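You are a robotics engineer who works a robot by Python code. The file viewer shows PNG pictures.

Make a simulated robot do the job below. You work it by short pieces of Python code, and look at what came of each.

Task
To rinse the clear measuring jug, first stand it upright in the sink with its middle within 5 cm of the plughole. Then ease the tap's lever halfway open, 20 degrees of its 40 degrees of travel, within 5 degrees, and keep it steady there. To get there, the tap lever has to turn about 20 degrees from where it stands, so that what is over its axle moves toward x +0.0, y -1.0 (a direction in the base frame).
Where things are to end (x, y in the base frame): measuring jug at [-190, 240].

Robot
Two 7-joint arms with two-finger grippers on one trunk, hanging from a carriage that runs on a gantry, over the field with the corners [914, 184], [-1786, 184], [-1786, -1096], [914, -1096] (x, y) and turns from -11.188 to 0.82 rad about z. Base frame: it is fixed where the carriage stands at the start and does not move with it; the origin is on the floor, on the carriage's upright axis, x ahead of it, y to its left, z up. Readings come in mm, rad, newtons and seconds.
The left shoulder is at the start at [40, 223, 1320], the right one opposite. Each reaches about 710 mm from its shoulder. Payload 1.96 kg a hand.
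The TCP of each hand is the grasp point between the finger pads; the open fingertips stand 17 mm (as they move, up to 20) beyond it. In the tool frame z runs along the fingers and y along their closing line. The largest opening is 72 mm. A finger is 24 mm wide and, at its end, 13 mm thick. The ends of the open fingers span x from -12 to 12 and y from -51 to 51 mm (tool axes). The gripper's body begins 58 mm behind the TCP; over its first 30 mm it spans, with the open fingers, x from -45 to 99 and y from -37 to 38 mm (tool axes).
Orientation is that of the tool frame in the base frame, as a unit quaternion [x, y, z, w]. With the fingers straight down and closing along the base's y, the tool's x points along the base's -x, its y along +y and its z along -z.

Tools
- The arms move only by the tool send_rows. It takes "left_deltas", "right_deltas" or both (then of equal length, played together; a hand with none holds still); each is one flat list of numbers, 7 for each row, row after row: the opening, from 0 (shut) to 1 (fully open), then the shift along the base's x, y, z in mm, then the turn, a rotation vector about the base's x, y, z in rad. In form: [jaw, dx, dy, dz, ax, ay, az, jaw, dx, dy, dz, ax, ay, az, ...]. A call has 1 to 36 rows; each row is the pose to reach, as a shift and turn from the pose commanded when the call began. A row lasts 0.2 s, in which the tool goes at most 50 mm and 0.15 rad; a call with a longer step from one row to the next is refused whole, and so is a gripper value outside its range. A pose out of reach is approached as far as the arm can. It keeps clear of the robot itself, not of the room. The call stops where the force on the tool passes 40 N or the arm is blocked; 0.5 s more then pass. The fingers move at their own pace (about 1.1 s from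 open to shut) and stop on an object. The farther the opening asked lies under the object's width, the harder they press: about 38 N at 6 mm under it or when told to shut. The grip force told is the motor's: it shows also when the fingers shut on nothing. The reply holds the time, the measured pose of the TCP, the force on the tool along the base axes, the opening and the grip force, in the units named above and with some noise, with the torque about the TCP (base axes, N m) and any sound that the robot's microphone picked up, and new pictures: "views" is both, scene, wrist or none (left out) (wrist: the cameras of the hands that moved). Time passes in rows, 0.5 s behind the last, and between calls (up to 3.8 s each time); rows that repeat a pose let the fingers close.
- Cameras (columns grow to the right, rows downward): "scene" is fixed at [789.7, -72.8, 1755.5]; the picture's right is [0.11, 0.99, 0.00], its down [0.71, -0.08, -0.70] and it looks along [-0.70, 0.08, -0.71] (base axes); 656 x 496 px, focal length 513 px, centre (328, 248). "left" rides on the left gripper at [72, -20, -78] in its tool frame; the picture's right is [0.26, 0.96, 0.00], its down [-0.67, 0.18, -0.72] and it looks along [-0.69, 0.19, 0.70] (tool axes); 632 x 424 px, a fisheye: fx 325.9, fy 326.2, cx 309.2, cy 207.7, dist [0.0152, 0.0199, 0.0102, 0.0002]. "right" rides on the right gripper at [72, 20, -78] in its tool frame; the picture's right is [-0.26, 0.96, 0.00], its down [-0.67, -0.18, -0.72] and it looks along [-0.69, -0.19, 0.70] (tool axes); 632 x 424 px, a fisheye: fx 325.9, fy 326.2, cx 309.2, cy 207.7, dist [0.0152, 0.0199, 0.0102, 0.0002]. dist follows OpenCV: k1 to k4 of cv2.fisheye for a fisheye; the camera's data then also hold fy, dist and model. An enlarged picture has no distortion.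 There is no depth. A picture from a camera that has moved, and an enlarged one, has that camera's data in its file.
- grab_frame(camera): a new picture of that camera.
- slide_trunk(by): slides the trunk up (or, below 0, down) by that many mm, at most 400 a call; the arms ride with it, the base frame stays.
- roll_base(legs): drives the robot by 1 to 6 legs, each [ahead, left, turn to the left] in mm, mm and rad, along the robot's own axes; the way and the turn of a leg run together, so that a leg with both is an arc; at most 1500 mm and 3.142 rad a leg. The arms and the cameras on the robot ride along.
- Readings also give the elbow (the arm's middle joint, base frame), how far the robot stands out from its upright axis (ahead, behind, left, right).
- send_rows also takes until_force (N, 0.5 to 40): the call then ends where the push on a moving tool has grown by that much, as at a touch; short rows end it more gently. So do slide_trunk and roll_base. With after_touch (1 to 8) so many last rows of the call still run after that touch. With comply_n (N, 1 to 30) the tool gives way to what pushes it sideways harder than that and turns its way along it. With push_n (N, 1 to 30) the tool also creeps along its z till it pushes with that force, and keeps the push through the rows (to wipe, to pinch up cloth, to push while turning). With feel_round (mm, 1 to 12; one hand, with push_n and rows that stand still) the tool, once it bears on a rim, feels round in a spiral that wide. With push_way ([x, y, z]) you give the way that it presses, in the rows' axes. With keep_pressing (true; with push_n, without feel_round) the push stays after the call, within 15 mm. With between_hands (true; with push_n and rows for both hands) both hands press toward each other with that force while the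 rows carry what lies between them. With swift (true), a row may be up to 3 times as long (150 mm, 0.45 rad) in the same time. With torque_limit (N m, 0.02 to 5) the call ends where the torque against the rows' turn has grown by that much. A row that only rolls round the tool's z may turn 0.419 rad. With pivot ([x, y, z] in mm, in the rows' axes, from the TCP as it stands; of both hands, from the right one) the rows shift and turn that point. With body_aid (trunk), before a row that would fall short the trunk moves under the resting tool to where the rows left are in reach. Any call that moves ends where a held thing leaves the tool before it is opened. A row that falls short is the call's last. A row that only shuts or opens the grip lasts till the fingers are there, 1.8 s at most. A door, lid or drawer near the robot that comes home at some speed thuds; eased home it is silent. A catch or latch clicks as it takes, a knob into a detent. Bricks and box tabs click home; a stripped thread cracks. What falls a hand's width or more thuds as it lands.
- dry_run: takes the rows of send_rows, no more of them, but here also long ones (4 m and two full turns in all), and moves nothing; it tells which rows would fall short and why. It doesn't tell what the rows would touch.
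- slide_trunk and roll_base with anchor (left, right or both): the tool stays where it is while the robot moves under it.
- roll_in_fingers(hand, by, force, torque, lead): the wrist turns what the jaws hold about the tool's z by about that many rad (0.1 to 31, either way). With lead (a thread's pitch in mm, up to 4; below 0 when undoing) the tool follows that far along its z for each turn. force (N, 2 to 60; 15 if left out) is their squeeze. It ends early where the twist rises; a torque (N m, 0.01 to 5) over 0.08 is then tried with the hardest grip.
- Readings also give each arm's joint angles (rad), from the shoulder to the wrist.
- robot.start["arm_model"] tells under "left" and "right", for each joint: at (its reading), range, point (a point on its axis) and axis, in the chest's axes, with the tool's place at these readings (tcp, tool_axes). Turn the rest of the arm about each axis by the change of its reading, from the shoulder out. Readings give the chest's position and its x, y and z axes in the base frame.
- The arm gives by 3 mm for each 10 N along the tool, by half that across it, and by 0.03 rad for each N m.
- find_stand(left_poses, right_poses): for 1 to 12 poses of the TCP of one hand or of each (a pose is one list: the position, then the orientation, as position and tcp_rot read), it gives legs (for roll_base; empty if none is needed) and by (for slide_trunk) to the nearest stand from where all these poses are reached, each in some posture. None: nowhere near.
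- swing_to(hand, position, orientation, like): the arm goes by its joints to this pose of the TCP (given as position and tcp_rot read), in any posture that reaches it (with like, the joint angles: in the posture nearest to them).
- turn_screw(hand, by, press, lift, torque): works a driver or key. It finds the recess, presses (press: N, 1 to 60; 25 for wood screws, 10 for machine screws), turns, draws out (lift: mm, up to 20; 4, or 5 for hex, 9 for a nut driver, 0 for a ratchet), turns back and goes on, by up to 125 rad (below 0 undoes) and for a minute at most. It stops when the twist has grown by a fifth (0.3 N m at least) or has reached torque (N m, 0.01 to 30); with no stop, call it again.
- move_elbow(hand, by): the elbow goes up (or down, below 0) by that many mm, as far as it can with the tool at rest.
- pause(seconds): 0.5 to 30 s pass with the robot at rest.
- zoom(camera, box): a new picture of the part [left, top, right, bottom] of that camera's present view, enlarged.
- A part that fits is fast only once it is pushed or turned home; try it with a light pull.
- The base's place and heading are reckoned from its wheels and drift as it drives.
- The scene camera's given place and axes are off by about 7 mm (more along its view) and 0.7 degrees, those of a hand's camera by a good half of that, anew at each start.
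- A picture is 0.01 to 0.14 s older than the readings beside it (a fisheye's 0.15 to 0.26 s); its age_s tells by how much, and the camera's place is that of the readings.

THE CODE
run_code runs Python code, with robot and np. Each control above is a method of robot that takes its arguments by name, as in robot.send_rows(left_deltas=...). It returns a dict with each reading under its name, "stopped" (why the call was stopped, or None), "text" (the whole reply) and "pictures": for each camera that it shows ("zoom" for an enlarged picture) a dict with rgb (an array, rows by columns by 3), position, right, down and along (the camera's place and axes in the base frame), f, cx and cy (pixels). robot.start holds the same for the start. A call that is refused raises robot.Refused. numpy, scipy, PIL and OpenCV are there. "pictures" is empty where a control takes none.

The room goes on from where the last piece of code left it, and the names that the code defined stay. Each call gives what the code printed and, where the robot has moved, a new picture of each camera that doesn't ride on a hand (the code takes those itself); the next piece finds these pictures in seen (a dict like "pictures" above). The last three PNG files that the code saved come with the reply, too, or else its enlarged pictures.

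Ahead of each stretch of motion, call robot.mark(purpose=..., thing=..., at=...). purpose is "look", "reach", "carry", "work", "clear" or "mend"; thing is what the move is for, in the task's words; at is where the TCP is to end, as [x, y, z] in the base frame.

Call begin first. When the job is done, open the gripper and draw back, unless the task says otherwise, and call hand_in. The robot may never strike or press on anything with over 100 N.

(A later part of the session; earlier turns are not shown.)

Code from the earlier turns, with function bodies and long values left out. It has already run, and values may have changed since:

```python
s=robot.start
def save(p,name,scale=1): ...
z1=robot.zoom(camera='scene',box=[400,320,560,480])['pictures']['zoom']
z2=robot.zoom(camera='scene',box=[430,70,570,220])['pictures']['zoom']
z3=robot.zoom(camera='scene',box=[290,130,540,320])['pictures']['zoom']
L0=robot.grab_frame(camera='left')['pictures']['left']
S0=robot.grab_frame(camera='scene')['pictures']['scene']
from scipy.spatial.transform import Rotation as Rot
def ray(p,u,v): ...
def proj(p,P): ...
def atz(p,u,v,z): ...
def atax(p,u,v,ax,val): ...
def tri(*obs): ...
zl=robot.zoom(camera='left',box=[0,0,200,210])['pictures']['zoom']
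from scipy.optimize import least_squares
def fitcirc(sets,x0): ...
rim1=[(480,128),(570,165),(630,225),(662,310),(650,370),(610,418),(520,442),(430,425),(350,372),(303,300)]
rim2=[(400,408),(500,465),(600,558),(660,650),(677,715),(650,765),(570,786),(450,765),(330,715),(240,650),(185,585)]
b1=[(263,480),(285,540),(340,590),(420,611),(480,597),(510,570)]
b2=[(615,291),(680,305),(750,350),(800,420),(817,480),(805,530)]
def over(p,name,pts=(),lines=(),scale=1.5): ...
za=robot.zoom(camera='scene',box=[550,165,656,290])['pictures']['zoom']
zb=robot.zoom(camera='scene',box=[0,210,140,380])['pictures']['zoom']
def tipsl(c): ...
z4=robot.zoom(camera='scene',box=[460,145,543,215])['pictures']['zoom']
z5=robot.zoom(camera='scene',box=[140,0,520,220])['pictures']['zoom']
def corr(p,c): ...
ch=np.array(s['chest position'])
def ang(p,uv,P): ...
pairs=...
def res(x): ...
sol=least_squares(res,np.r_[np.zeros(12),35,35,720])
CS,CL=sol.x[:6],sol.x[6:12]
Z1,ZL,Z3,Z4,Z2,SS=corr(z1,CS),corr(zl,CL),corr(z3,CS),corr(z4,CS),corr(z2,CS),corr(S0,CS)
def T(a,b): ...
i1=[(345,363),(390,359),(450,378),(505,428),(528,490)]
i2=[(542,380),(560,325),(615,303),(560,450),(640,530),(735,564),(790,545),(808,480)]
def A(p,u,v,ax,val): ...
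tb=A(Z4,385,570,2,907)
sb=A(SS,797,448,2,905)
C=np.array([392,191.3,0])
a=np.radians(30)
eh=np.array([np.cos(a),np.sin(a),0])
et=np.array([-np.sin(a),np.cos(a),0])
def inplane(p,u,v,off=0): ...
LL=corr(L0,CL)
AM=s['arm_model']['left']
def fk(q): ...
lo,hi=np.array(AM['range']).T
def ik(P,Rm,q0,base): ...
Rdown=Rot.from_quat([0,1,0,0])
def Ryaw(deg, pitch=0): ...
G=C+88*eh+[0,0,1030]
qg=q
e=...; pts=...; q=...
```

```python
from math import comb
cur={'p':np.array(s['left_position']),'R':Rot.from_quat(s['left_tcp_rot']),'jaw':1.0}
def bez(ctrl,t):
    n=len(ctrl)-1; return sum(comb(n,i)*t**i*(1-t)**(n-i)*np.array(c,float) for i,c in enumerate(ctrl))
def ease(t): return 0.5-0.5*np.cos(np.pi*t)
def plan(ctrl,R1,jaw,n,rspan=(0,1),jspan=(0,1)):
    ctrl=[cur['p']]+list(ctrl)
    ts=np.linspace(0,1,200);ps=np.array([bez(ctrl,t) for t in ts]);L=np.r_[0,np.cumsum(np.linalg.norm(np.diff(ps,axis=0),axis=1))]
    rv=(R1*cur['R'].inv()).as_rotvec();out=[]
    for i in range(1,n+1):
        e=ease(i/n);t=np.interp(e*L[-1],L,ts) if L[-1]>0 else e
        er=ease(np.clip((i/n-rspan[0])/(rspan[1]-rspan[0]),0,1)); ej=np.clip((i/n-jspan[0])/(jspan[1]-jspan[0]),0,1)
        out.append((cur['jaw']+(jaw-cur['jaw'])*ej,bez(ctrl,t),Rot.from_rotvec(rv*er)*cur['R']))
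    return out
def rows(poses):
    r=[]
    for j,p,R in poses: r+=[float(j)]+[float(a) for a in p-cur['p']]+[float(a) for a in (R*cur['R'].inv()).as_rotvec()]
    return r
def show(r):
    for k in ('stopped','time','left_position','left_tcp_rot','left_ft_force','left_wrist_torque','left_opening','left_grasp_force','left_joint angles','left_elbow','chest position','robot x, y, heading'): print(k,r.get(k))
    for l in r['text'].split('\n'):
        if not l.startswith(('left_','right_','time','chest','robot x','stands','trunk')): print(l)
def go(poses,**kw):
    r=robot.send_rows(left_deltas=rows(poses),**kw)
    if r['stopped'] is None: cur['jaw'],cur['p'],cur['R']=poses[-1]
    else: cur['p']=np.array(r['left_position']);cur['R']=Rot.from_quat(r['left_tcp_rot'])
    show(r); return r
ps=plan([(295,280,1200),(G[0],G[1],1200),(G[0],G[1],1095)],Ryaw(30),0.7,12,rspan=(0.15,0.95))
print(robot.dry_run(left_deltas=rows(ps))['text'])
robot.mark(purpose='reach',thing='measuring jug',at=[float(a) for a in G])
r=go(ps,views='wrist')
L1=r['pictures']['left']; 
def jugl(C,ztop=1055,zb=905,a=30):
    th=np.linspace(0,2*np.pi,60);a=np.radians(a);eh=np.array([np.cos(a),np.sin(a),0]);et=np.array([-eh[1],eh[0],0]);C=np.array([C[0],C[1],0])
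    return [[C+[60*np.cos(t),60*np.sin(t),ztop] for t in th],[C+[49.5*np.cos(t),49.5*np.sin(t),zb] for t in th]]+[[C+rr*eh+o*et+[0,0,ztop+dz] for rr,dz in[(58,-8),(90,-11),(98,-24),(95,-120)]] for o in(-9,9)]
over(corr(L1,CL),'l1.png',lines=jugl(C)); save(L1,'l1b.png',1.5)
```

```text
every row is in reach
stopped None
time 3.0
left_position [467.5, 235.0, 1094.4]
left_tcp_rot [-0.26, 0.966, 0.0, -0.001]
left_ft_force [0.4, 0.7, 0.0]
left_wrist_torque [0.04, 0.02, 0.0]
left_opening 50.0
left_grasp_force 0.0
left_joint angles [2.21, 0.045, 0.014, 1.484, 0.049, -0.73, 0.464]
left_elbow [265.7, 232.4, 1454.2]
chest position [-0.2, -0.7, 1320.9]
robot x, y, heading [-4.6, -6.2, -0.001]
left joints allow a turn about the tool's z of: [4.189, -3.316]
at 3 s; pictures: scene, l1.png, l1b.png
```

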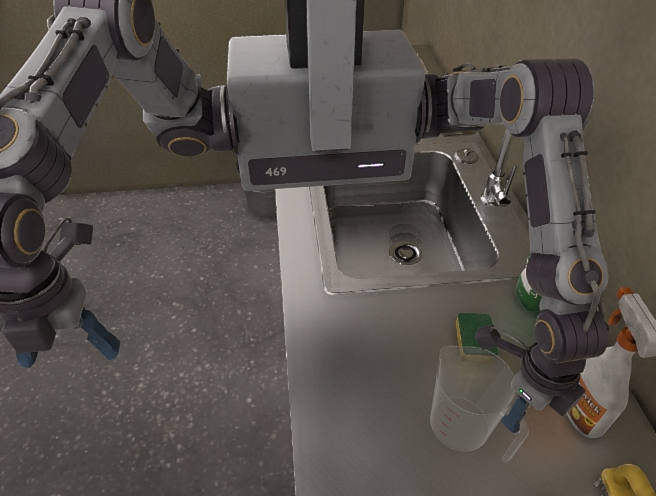

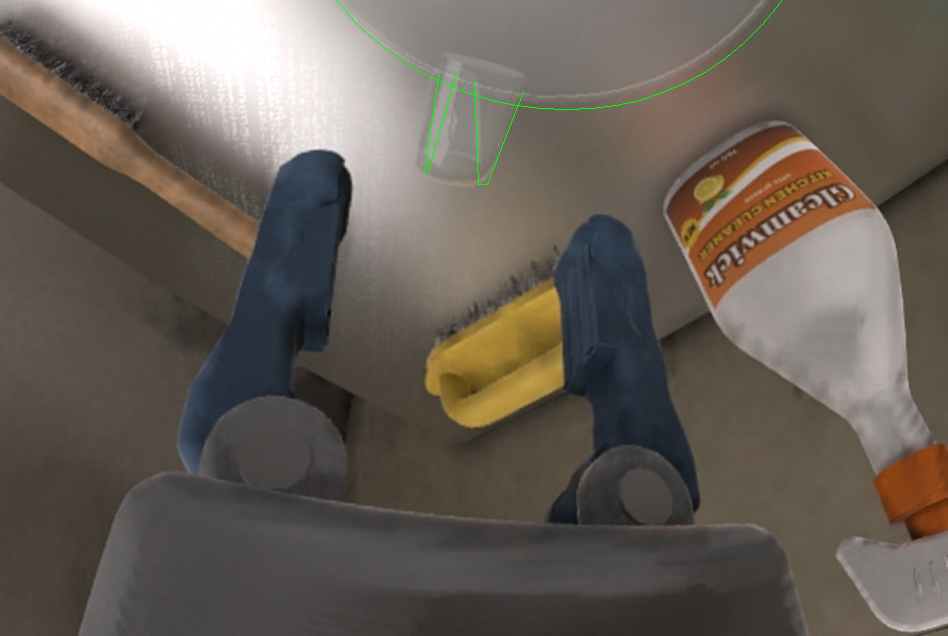

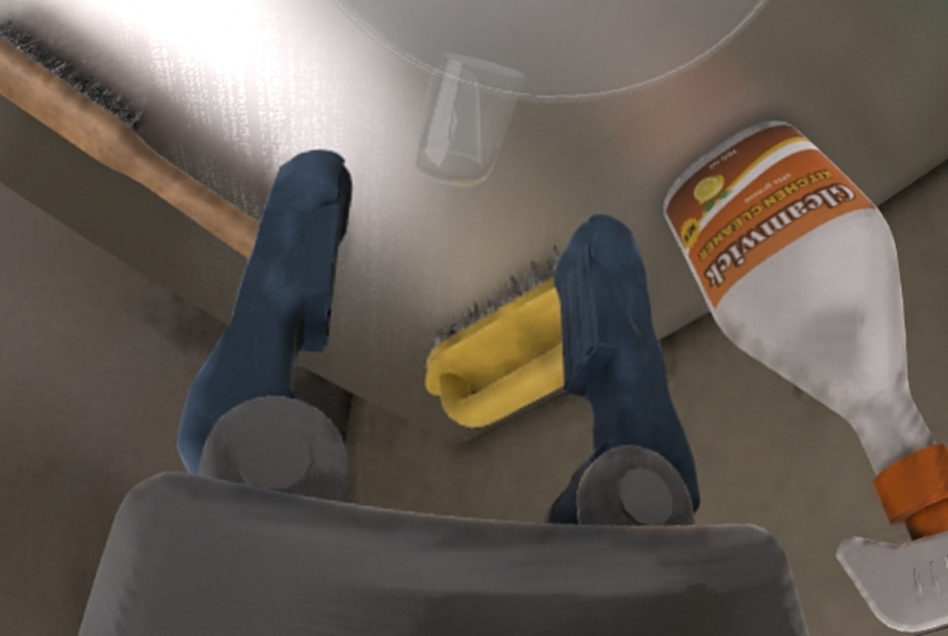

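```python
G2=G-0.7*et-0.5*eh+[0,0,-1]
ps=plan([G2],Ryaw(30),0.55,5)
ps+=[(0.0,G2,Ryaw(30))]
r=go(ps,views='wrist')
L2=r['pictures']['left']; over(corr(L2,CL),'l2.png',lines=jugl(C))
z=robot.zoom(camera='scene',box=[400,320,600,480])['pictures']['zoom']; over(corr(z,CS),'z.png',lines=jugl(C))
```

```text
stopped None
time 5.4
left_position [468.7, 234.3, 1028.8]
left_tcp_rot [-0.26, 0.966, -0.001, -0.002]
left_ft_force [0.0, -0.2, -0.1]
left_wrist_torque [-0.1, 0.16, -0.03]
left_opening 9.5
left_grasp_force 37.8
left_joint angles [2.014, 0.049, 0.023, 1.389, 0.044, -0.628, 0.466]
left_elbow [286.9, 235.3, 1405.9]
chest position [-0.3, -0.7, 1320.9]
robot x, y, heading [-4.6, -6.2, -0.001]
left joints allow a turn about the tool's z of: [4.363, -3.316]
at 5 s; pictures: scene, l2.png, z.png
```

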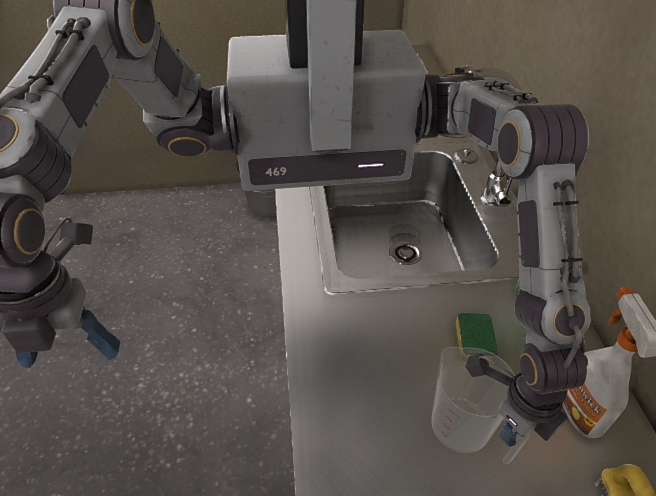

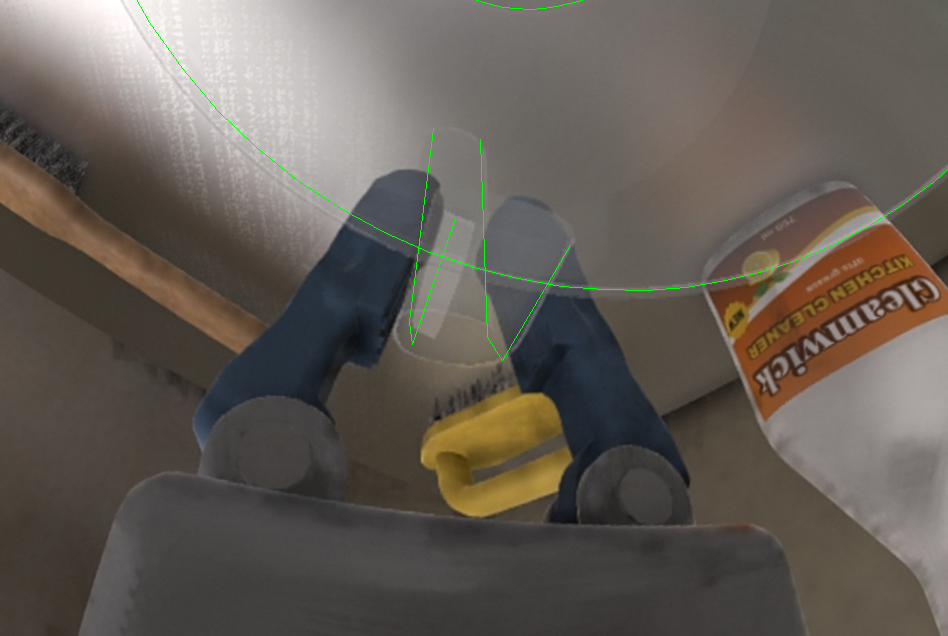

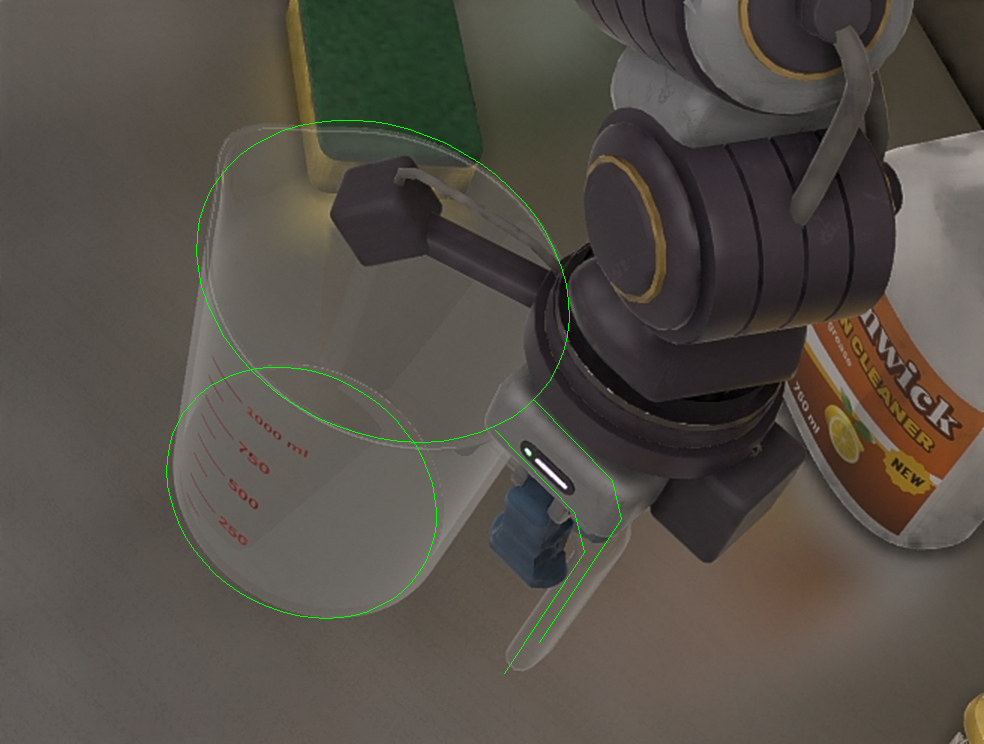

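```python
robot.mark(purpose='carry',thing='measuring jug',at=[-108,210,865])
ps=plan([G2+[0,0,50],(450,205,1110)],Ryaw(30),0.0,7)
r=go(ps,views='wrist')
L3=r['pictures']['left']
Cn=np.array(r['left_position'])-86*eh
over(corr(L3,CL),'l2.png',lines=jugl(Cn,Cn[2]+26,Cn[2]-124))
z=robot.zoom(camera='scene',box=[400,280,600,460])['pictures']['zoom']; over(corr(z,CS),'z.png',lines=jugl(Cn,Cn[2]+26,Cn[2]-124))
```

```text
stopped None
time 7.2
left_position [449.1, 205.4, 1108.4]
left_tcp_rot [-0.26, 0.966, 0.0, 0.002]
left_ft_force [-0.9, -0.2, -1.8]
left_wrist_torque [0.06, -0.08, -0.02]
left_opening 8.3
left_grasp_force 38.3
left_joint angles [2.299, 0.002, 0.077, 1.602, 0.079, -0.695, 0.525]
left_elbow [252.3, 220.9, 1472.0]
chest position [-0.2, -0.7, 1320.9]
robot x, y, heading [-4.6, -6.2, -0.001]
left joints allow a turn about the tool's z of: [4.014, -3.142]
at 7 s; pictures: scene, l2.png, z.png
```

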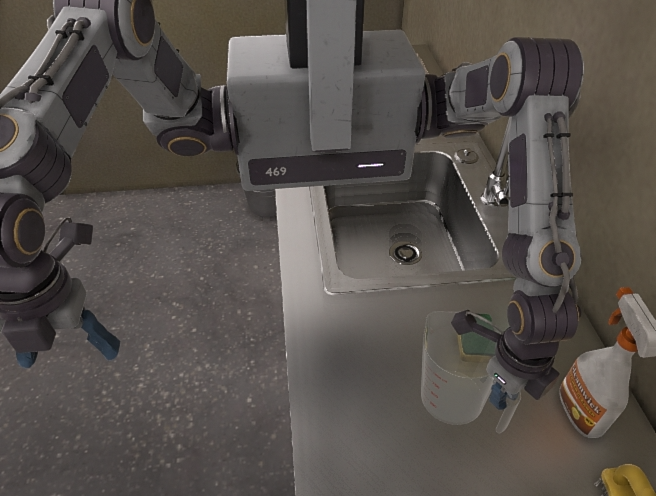

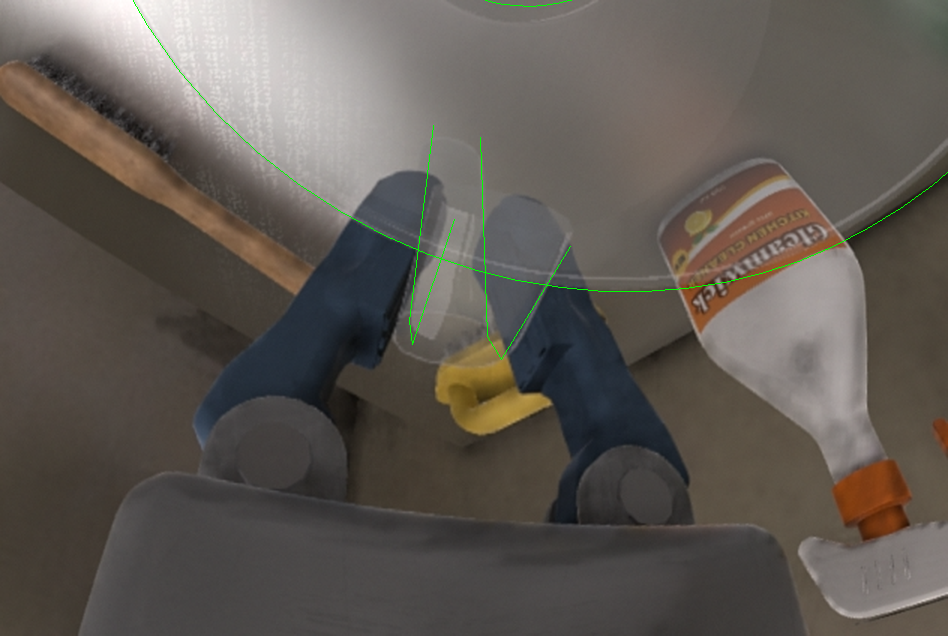

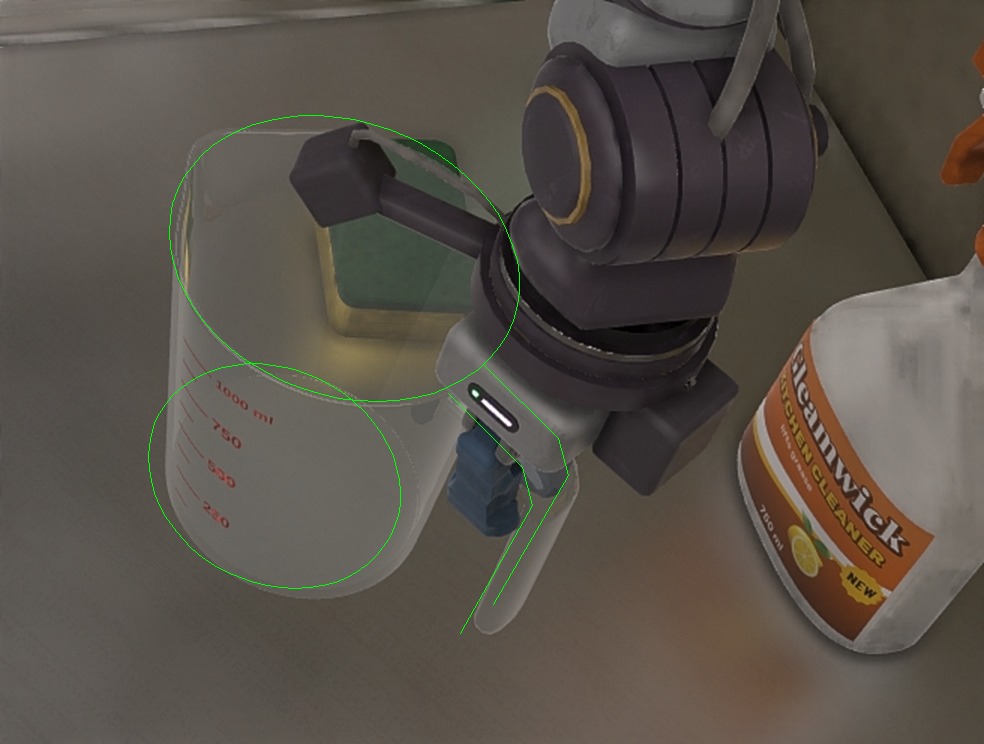

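```python
w=0.8; V=np.array([[np.sin(w)/w,-(1-np.cos(w))/w],[(1-np.cos(w))/w,np.sin(w)/w]])
v=np.linalg.solve(V,[-30,-250]); print(v)
r=robot.roll_base(legs=[[float(v[0]),float(v[1]),w]]); show(r)
cur['p']=np.array(r['left_position']);cur['R']=Rot.from_quat(r['left_tcp_rot'])
print((cur['R']*Rdown.inv()).as_euler('ZYX',degrees=True), r['right_position'],r['chest axes'])
r_drive=r
z6=robot.zoom(camera='scene',box=[380,40,600,280])['pictures']['zoom']; save(z6,'z6.png',1.5)
L4=robot.grab_frame(camera='left')['pictures']['left']; save(L4,'l4.png',1.5)
```

```text
[-128.383 -224.522]
stopped None
time 9.8
left_position [132.1, 218.7, 1110.4]
left_tcp_rot [-0.626, 0.78, 0.0, 0.0]
left_ft_force [-0.5, -0.4, -1.3]
left_wrist_torque [0.11, -0.03, -0.04]
left_opening 8.3
left_grasp_force 38.0
left_joint angles [2.299, 0.002, 0.077, 1.602, 0.079, -0.695, 0.525]
left_elbow [-11.4, 85.7, 1475.6]
chest position [-21.7, -252.1, 1321.0]
robot x, y, heading [-23.2, -254.0, 0.827]
[77.499  0.     0.   ] [512.7, -149.7, 1286.9] [[0.6776, 0.7354, 0.0], [-0.7354, 0.6776, 0.0], [0.0, 0.0, 1.0]]
at 10 s; pictures: scene, z6.png, l4.png
```

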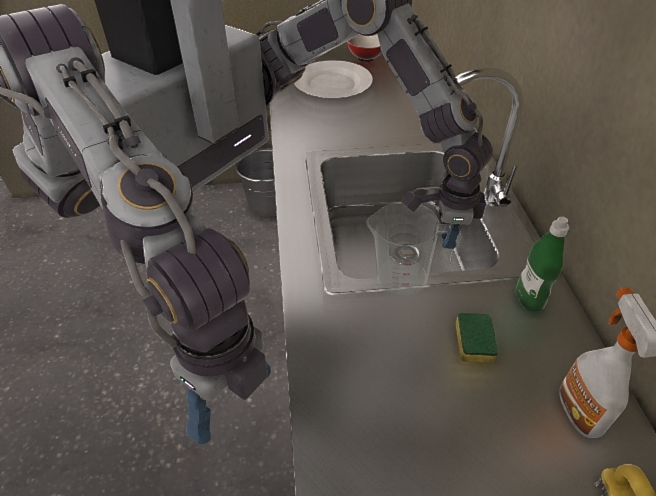

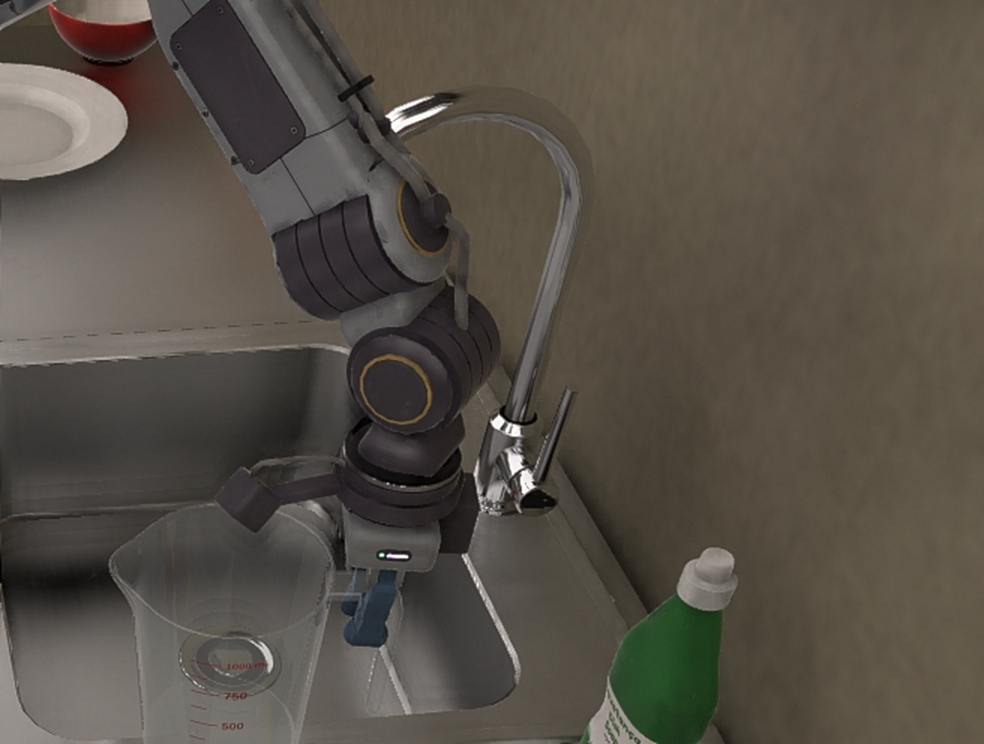

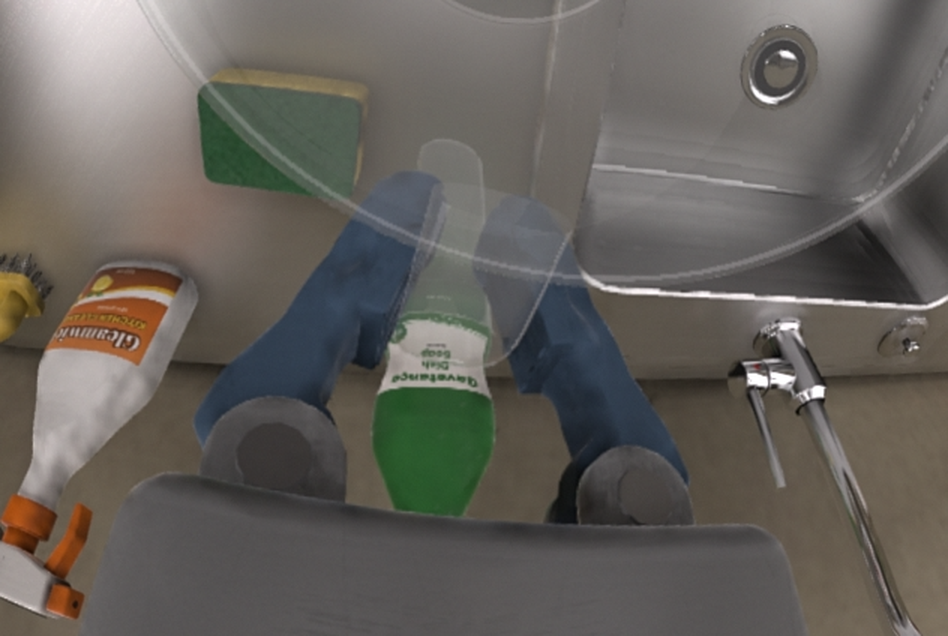

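```python
zl4=robot.zoom(camera='left',box=[470,200,600,340])['pictures']['zoom']; save(zl4,'zl4.png',1.5)
LL4=corr(L4,CL); Z6=corr(z6,CS)
def T2(p,a,q,b):
    P,e=tri((p,a[0]/1.5,a[1]/1.5),(q,b[0]/1.5,b[1]/1.5)); return P,np.round(e,1)
print('plughole',T2(Z3,(455,482),LL4,(779,66)))
print('lever top',T2(Z4,(648,212),LL4,(781,487)))
print('lever root',T2(Z4,(537,522),LL4,(753,392)))
print('plug knob',T2(Z4,(135,52),LL4,(912,347)))
print('sponge corner',T2(Z1,(412,155),LL4,(202,88)))
for u,v in [(550,280),(578,185),(560,135),(520,108),(480,101),(440,106),(395,127)]: print('pipe',A(Z6,u,v,0,-200))
def armpts(r):
    Rb=np.array(r['chest axes']).T; p,R,pts=fk(r['left_joint angles']); return np.vstack([pts,p])@Rb.T+np.array(r['chest position'])
ap=armpts(r_drive); print(ap)
hd=np.radians(77.5); e2=np.array([np.cos(hd),np.sin(hd),0]); Cn=cur['p']-86*e2
over(Z6,'z6.png',pts=ap,lines=jugl(Cn,Cn[2]+26,Cn[2]-124,77.5)+[ap])
```

```text
plughole (array([-161.986,  233.378,  772.116]), array([1.5, 1.5]))
lever top (array([-125.357,  451.982, 1065.564]), array([0.5, 0.5]))
lever root (array([-134.384,  453.398,  974.008]), array([0.6, 0.6]))
plug knob (array([-410.751,  456.891,  917.993]), array([0.5, 0.5]))
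sponge corner (array([272.538, 229.549, 940.638]), array([1.1, 1.1]))
pipe [-200.     450.713 1110.769]
pipe [-200.     451.802 1188.086]
pipe [-200.     428.384 1227.417]
pipe [-200.     394.524 1249.041]
pipe [-200.     364.883 1255.707]
pipe [-200.     337.356 1253.684]
pipe [-200.     308.457 1240.237]
[[-110.716 -115.691 1321.   ]
 [-158.37   -71.782 1321.   ]
 [-118.973  -28.768 1373.084]
 [ -12.862   83.628 1473.779]
 [ 101.531  184.652 1335.673]
 [ 131.679  217.512 1282.449]
 [ 131.654  217.756 1227.45 ]
 [ 131.668  218.082 1109.45 ]]
at 10 s; pictures: zl4.png, z6.png
```

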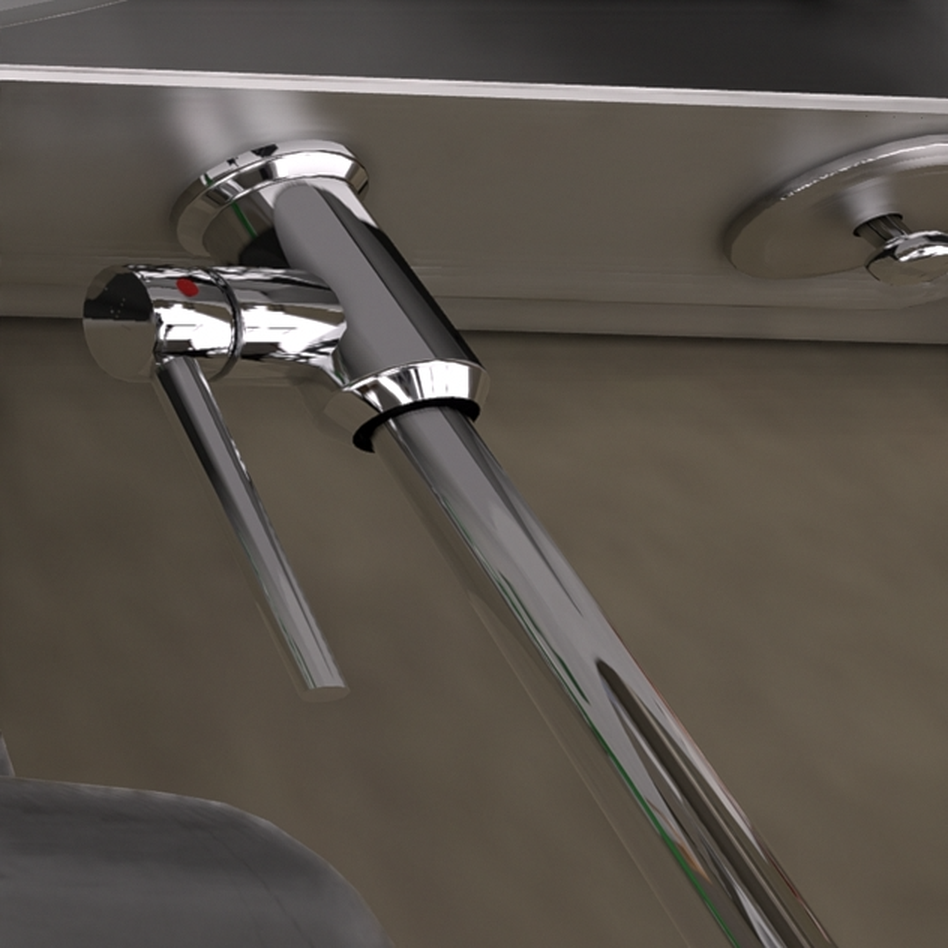

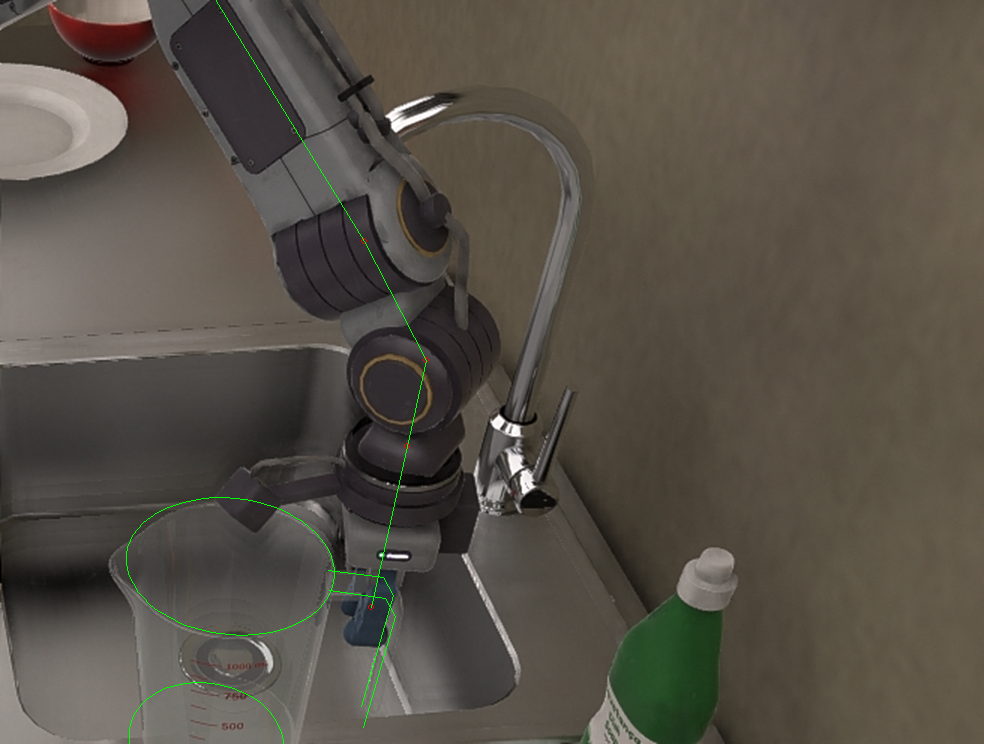

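```python
zl5=robot.zoom(camera='left',box=[470,0,570,95])['pictures']['zoom']; save(zl5,'zl5.png',1.5)
z7=robot.zoom(camera='scene',box=[350,185,490,310])['pictures']['zoom']; over(corr(z7,CS),'z7.png',lines=jugl(Cn,Cn[2]+26,Cn[2]-124,77.5))
print(A(LL4,779,66,0,-190))
```

```text
[-190.     239.855  734.299]
at 10 s; pictures: zl5.png, z7.png
```

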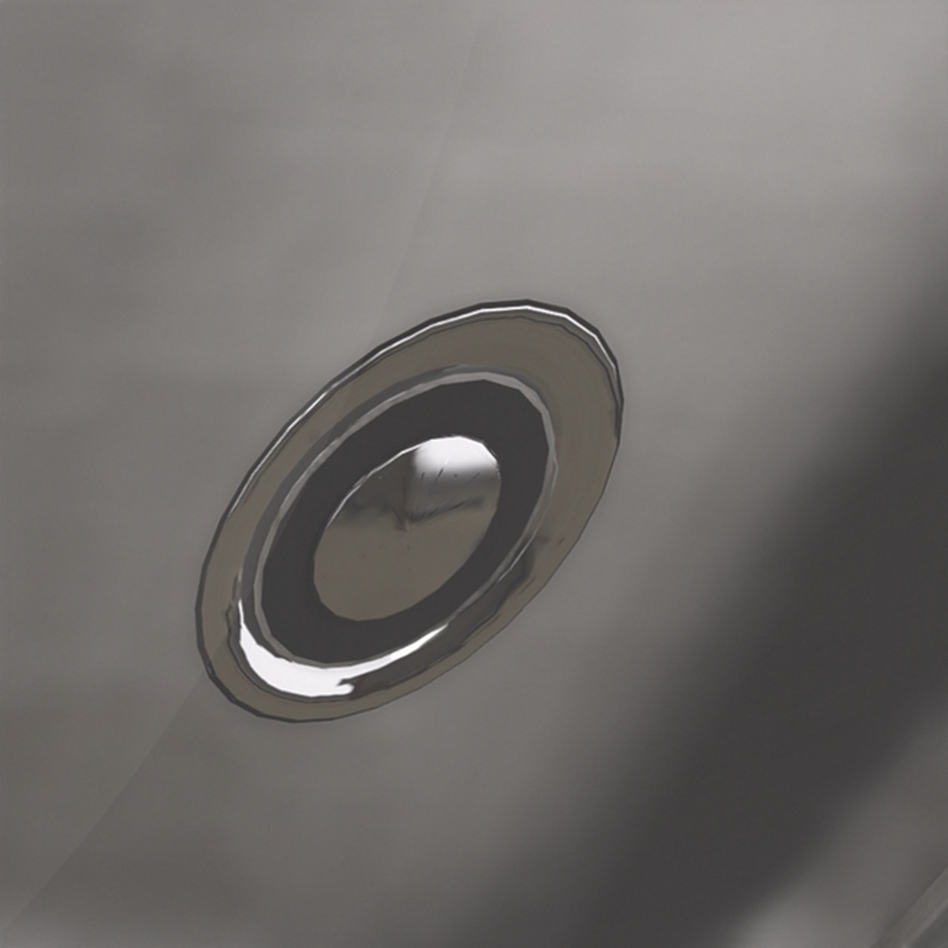

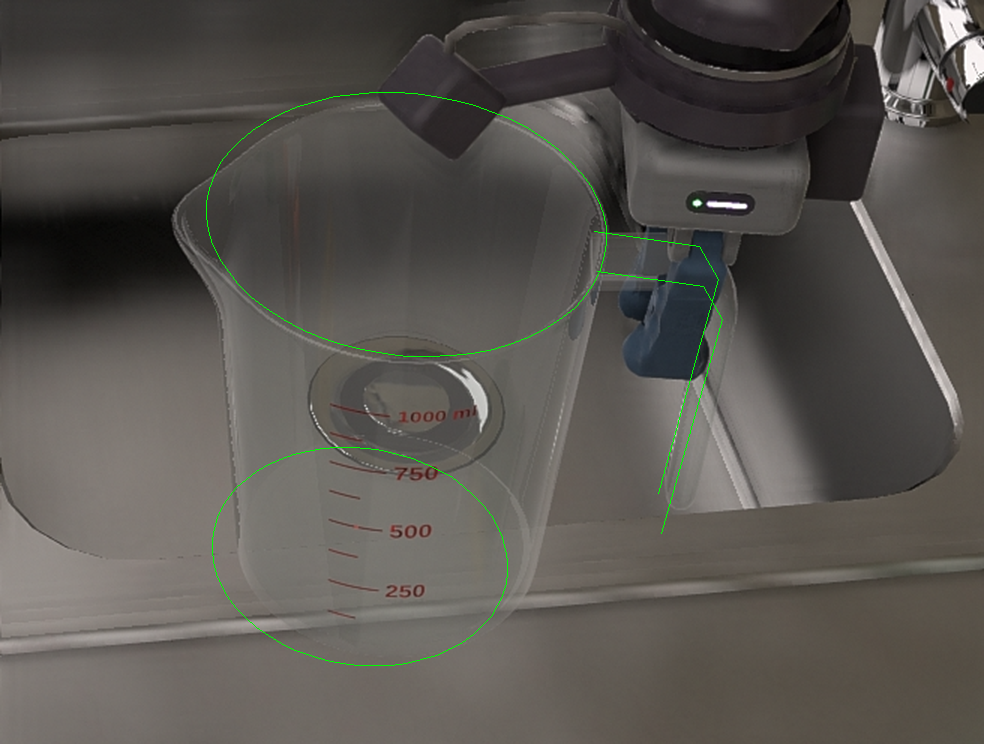

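```python
ZL5=corr(zl5,CL)
print(fitcirc([(Z3,[(390,478),(405,449),(447,436),(495,449),(521,487),(505,516),(463,529),(415,515)]),(ZL5,[(527,299),(600,332),(624,400),(585,527),(485,640),(330,721),(240,706),(196,620),(240,485),(370,353)])],[-190,240,740,45]))
HD=-15; ehf=np.array([np.cos(np.radians(HD)),np.sin(np.radians(HD)),0])
PF=np.array([-190,241,0])+86*ehf; print(PF)
ps=plan([(-20,215,1112),(PF[0]+8,PF[1],1060),(PF[0],PF[1],905)],Ryaw(HD,-3),0.0,20,rspan=(0,0.95))
print(robot.dry_run(left_deltas=rows(ps))['text'])
goose=np.array([(-195,350+105*np.cos(t),1155+105*np.sin(t)) for t in np.linspace(0,np.pi,30)]+[(-195,245,z) for z in np.linspace(1155,1105,6)]+[(-195,455,z) for z in np.linspace(905,1155,26)])
base=[-21.7,-252.1,1321,0.8263]
def clear(ps,q,jug=True):
    for j,p,R in ps:
        q,e,pts=ik(p,R.as_matrix(),q,base)
        seg=np.vstack([np.linspace(pts[1],pts[3],20),np.linspace(pts[3],pts[5],20),np.linspace(pts[5],p+R.apply([0,0,-58]),12)])
        d=np.min(np.linalg.norm(seg[:,None]-goose,axis=2))
        cam=p+R.apply([80,-22,-88]); dc=np.min(np.linalg.norm(goose-cam,axis=1))
        jc=p+R.apply([86,0,127]); sp=p+R.apply([160,0,-20])
        print(np.round(p),'arm',round(d),'cam',round(dc),('jug',np.round(jc),round(np.min(np.linalg.norm(goose-sp,axis=1)))) if jug else np.round(q,2),round(e,1))
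clear(ps,np.array(r['left_joint angles']))
```

```text
(array([-174.565,  238.117,  759.083,   44.691]), array([-0.5,  0.2,  1. ,  1.3,  1.8,  1.4,  1.2, -0.4,  0.3,  0.3,  0.2,
       -0.3, -1.7, -1.1, -1.5, -1.1, -0.5, -0.3]))
[-106.93   218.742    0.   ]
every row is in reach
[ 130.  219. 1110.] arm 318 cam 347 ('jug', array([110., 135., 983.]), 341) 0.0
[ 123.  218. 1110.] arm 314 cam 339 ('jug', array([101., 135., 984.]), 331) 0.0
[ 112.  218. 1110.] arm 307 cam 324 ('jug', array([ 85., 136., 984.]), 314) 0.0
[  98.  218. 1110.] arm 294 cam 305 ('jug', array([ 64., 138., 983.]), 291) 0.0
[  79.  218. 1108.] arm 276 cam 281 ('jug', array([ 38., 141., 982.]), 263) 0.0
[  58.  217. 1106.] arm 255 cam 253 ('jug', array([  9., 145., 980.]), 230) 0.0
[  34.  217. 1101.] arm 232 cam 222 ('jug', array([-24., 151., 976.]), 196) 0.0
[   9.  217. 1094.] arm 207 cam 190 ('jug', array([-57., 158., 969.]), 161) 0.0
[ -17.  217. 1083.] arm 182 cam 158 ('jug', array([-90., 167., 958.]), 129) 0.0
[ -40.  217. 1067.] arm 159 cam 128 ('jug', array([-120.,  177.,  943.]), 103) 0.0
[ -61.  218. 1048.] arm 139 cam 103 ('jug', array([-146.,  188.,  924.]), 89) 0.0
[ -77.  218. 1025.] arm 125 cam 82 ('jug', array([-165.,  199.,  902.]), 90) 0.0
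[ -88.  218. 1002.] arm 115 cam 67 ('jug', array([-179.,  210.,  878.]), 102) 0.0
[-96. 218. 979.] arm 108 cam 65 ('jug', array([-187.,  219.,  856.]), 119) 0.0
[-101.  219.  958.] arm 105 cam 72 ('jug', array([-192.,  228.,  835.]), 136) 0.0
[-104.  219.  939.] arm 103 cam 83 ('jug', array([-195.,  234.,  817.]), 152) 0.0
[-105.  219.  925.] arm 103 cam 94 ('jug', array([-196.,  239.,  802.]), 166) 0.0
[-106.  219.  914.] arm 103 cam 104 ('jug', array([-196.,  242.,  791.]), 176) 0.0
[-107.  219.  907.] arm 104 cam 110 ('jug', array([-196.,  243.,  785.]), 182) 0.0
[-107.  219.  905.] arm 105 cam 112 ('jug', array([-196.,  243.,  783.]), 184) 0.0
at 10 s; pictures: scene
```

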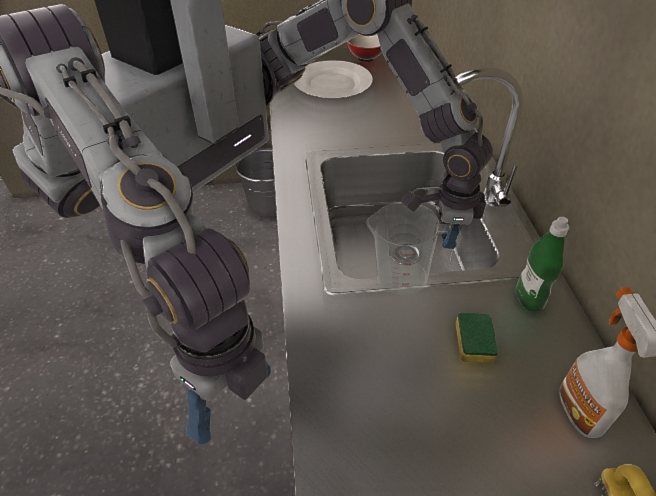

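```python
ps=plan([(10,212,1110),(-70,205,1020),(PF[0],PF[1],905)],Ryaw(HD,-3),0.0,19,rspan=(0,0.95))
clear(ps[5:],np.array(r['left_joint angles']))
robot.mark(purpose='carry',thing='measuring jug',at=[float(PF[0]),float(PF[1]),868])
r=go(ps,views='wrist'); r_above=r
L5=r['pictures']['left']; save(L5,'l5.png',1.5)
z8=robot.zoom(camera='scene',box=[330,40,570,300])['pictures']['zoom']; over(corr(z8,CS),'z8.png',lines=[goose[:36]])
```

```text
[  57.  214. 1098.] arm 254 cam 250 ('jug', array([  5., 144., 972.]), 226) 0.0
[  34.  213. 1088.] arm 232 cam 220 ('jug', array([-26., 149., 962.]), 192) 0.0
[  11.  212. 1075.] arm 210 cam 190 ('jug', array([-58., 157., 950.]), 158) 0.0
[ -11.  211. 1058.] arm 189 cam 160 ('jug', array([-88., 166., 934.]), 129) 0.0
[ -31.  211. 1039.] arm 169 cam 134 ('jug', array([-114.,  176.,  915.]), 107) 0.0
[ -49.  211. 1018.] arm 153 cam 110 ('jug', array([-137.,  188.,  894.]), 99) 0.0
[-64. 212. 996.] arm 139 cam 91 ('jug', array([-155.,  199.,  873.]), 103) 0.0
[-77. 213. 975.] arm 128 cam 81 ('jug', array([-168.,  211.,  852.]), 117) 0.0
[-87. 214. 956.] arm 119 cam 81 ('jug', array([-179.,  221.,  833.]), 133) 0.0
[-95. 215. 938.] arm 113 cam 88 ('jug', array([-186.,  229.,  816.]), 150) 0.0
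[-100.  217.  924.] arm 108 cam 97 ('jug', array([-191.,  236.,  802.]), 164) 0.0
[-104.  218.  914.] arm 106 cam 105 ('jug', array([-194.,  241.,  791.]), 175) 0.0
[-106.  218.  907.] arm 105 cam 110 ('jug', array([-196.,  242.,  785.]), 182) 0.0
[-107.  219.  905.] arm 105 cam 112 ('jug', array([-196.,  243.,  783.]), 184) 0.0
stopped None
time 14.0
left_position [-106.3, 216.8, 902.8]
left_tcp_rot [0.131, 0.991, 0.0, -0.025]
left_ft_force [-0.1, 0.2, -1.0]
left_wrist_torque [-0.06, -0.12, 0.03]
left_opening 8.3
left_grasp_force 38.2
left_joint angles [1.73, 0.22, -0.421, 1.754, -0.333, 0.0, -1.381]
left_elbow [-38.1, 160.6, 1333.5]
chest position [-21.7, -252.4, 1321.0]
robot x, y, heading [-23.2, -254.2, 0.829]
left joints allow a turn about the tool's z of: [2.094, -5.061]
at 14 s; pictures: scene, l5.png, z8.png
```

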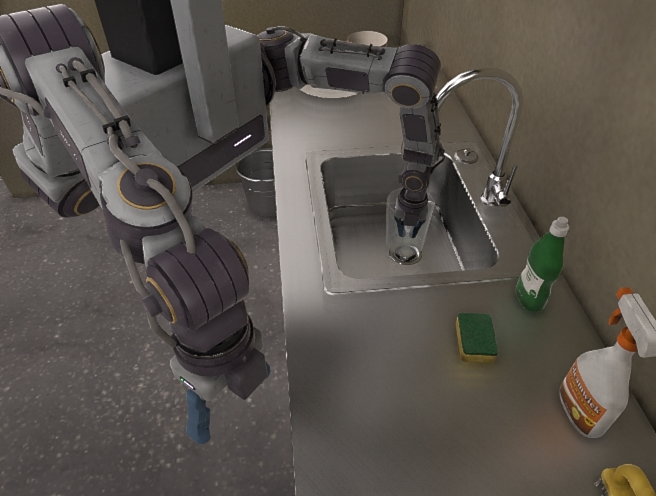

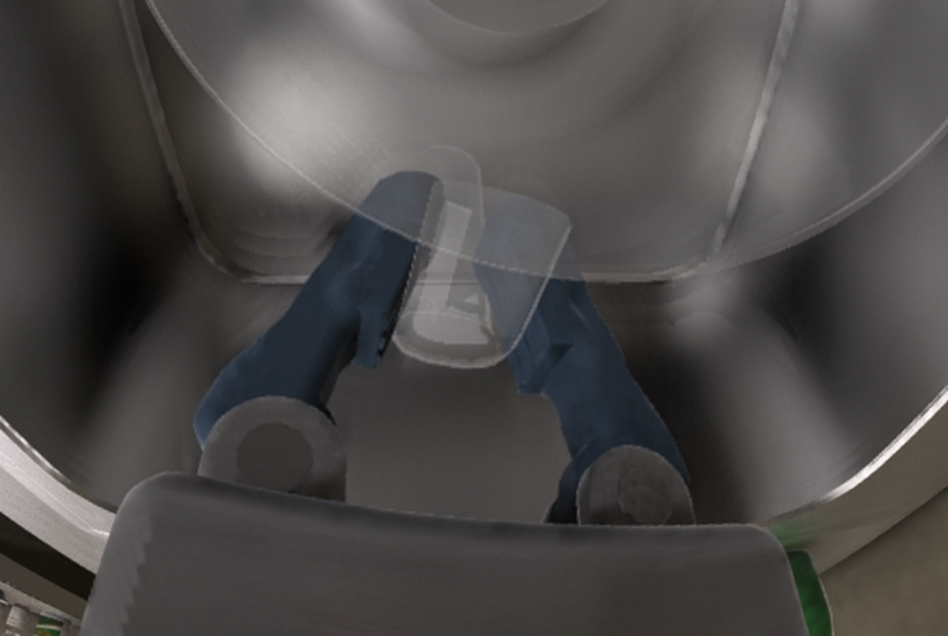

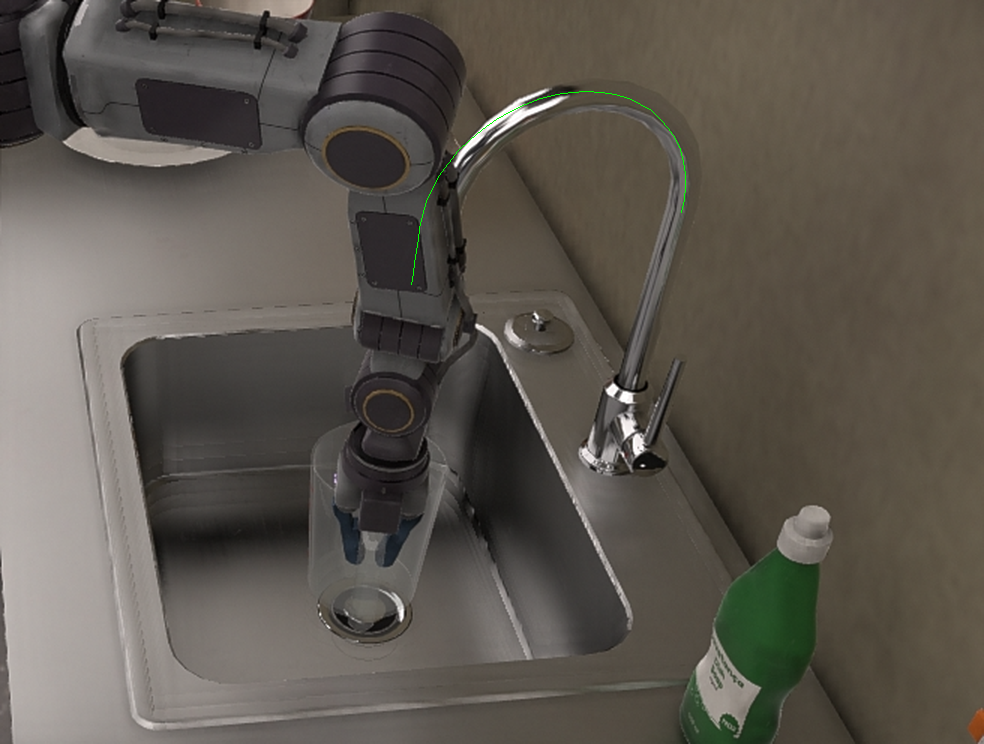

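```python
p0=cur['p'].copy(); ps=[(0.0,p0+[0,0.2*i,-5*i],Ryaw(HD,-3-1.0*min(1,i/3))) for i in range(1,13)]
r=go(ps,until_force=3,views='wrist')
L6=r['pictures']['left']; save(L6,'l5.png',1.5)
z9=robot.zoom(camera='scene',box=[345,175,470,285])['pictures']['zoom']
Cn=cur['p']-86*ehf
over(corr(z9,CS),'z8.png',lines=jugl(Cn,Cn[2]+26,Cn[2]-124,HD))
```

```text
stopped stopped in row 11 (left hand): the force on the tool changed by as much as was asked; the commanded pose now lies on the row's line, as far along as the tool got
time 16.7
left_position [-107.4, 221.1, 858.8]
left_tcp_rot [0.131, 0.991, 0.004, -0.034]
left_ft_force [0.7, -0.6, -1.4]
left_wrist_torque [-0.08, -0.14, 0.0]
left_opening 8.3
left_grasp_force 37.6
left_joint angles [1.56, 0.234, -0.361, 1.58, -0.298, 0.0, -1.326]
left_elbow [-41.2, 159.5, 1290.9]
chest position [-21.6, -252.3, 1320.8]
robot x, y, heading [-23.2, -254.2, 0.829]
left joints allow a turn about the tool's z of: [2.967, -5.236]
stopped in row 11 (left hand): the force on the tool changed by as much as was asked; the commanded pose now lies on the row's line, as far along as the tool got
at 17 s; pictures: scene, l5.png, z8.png
```

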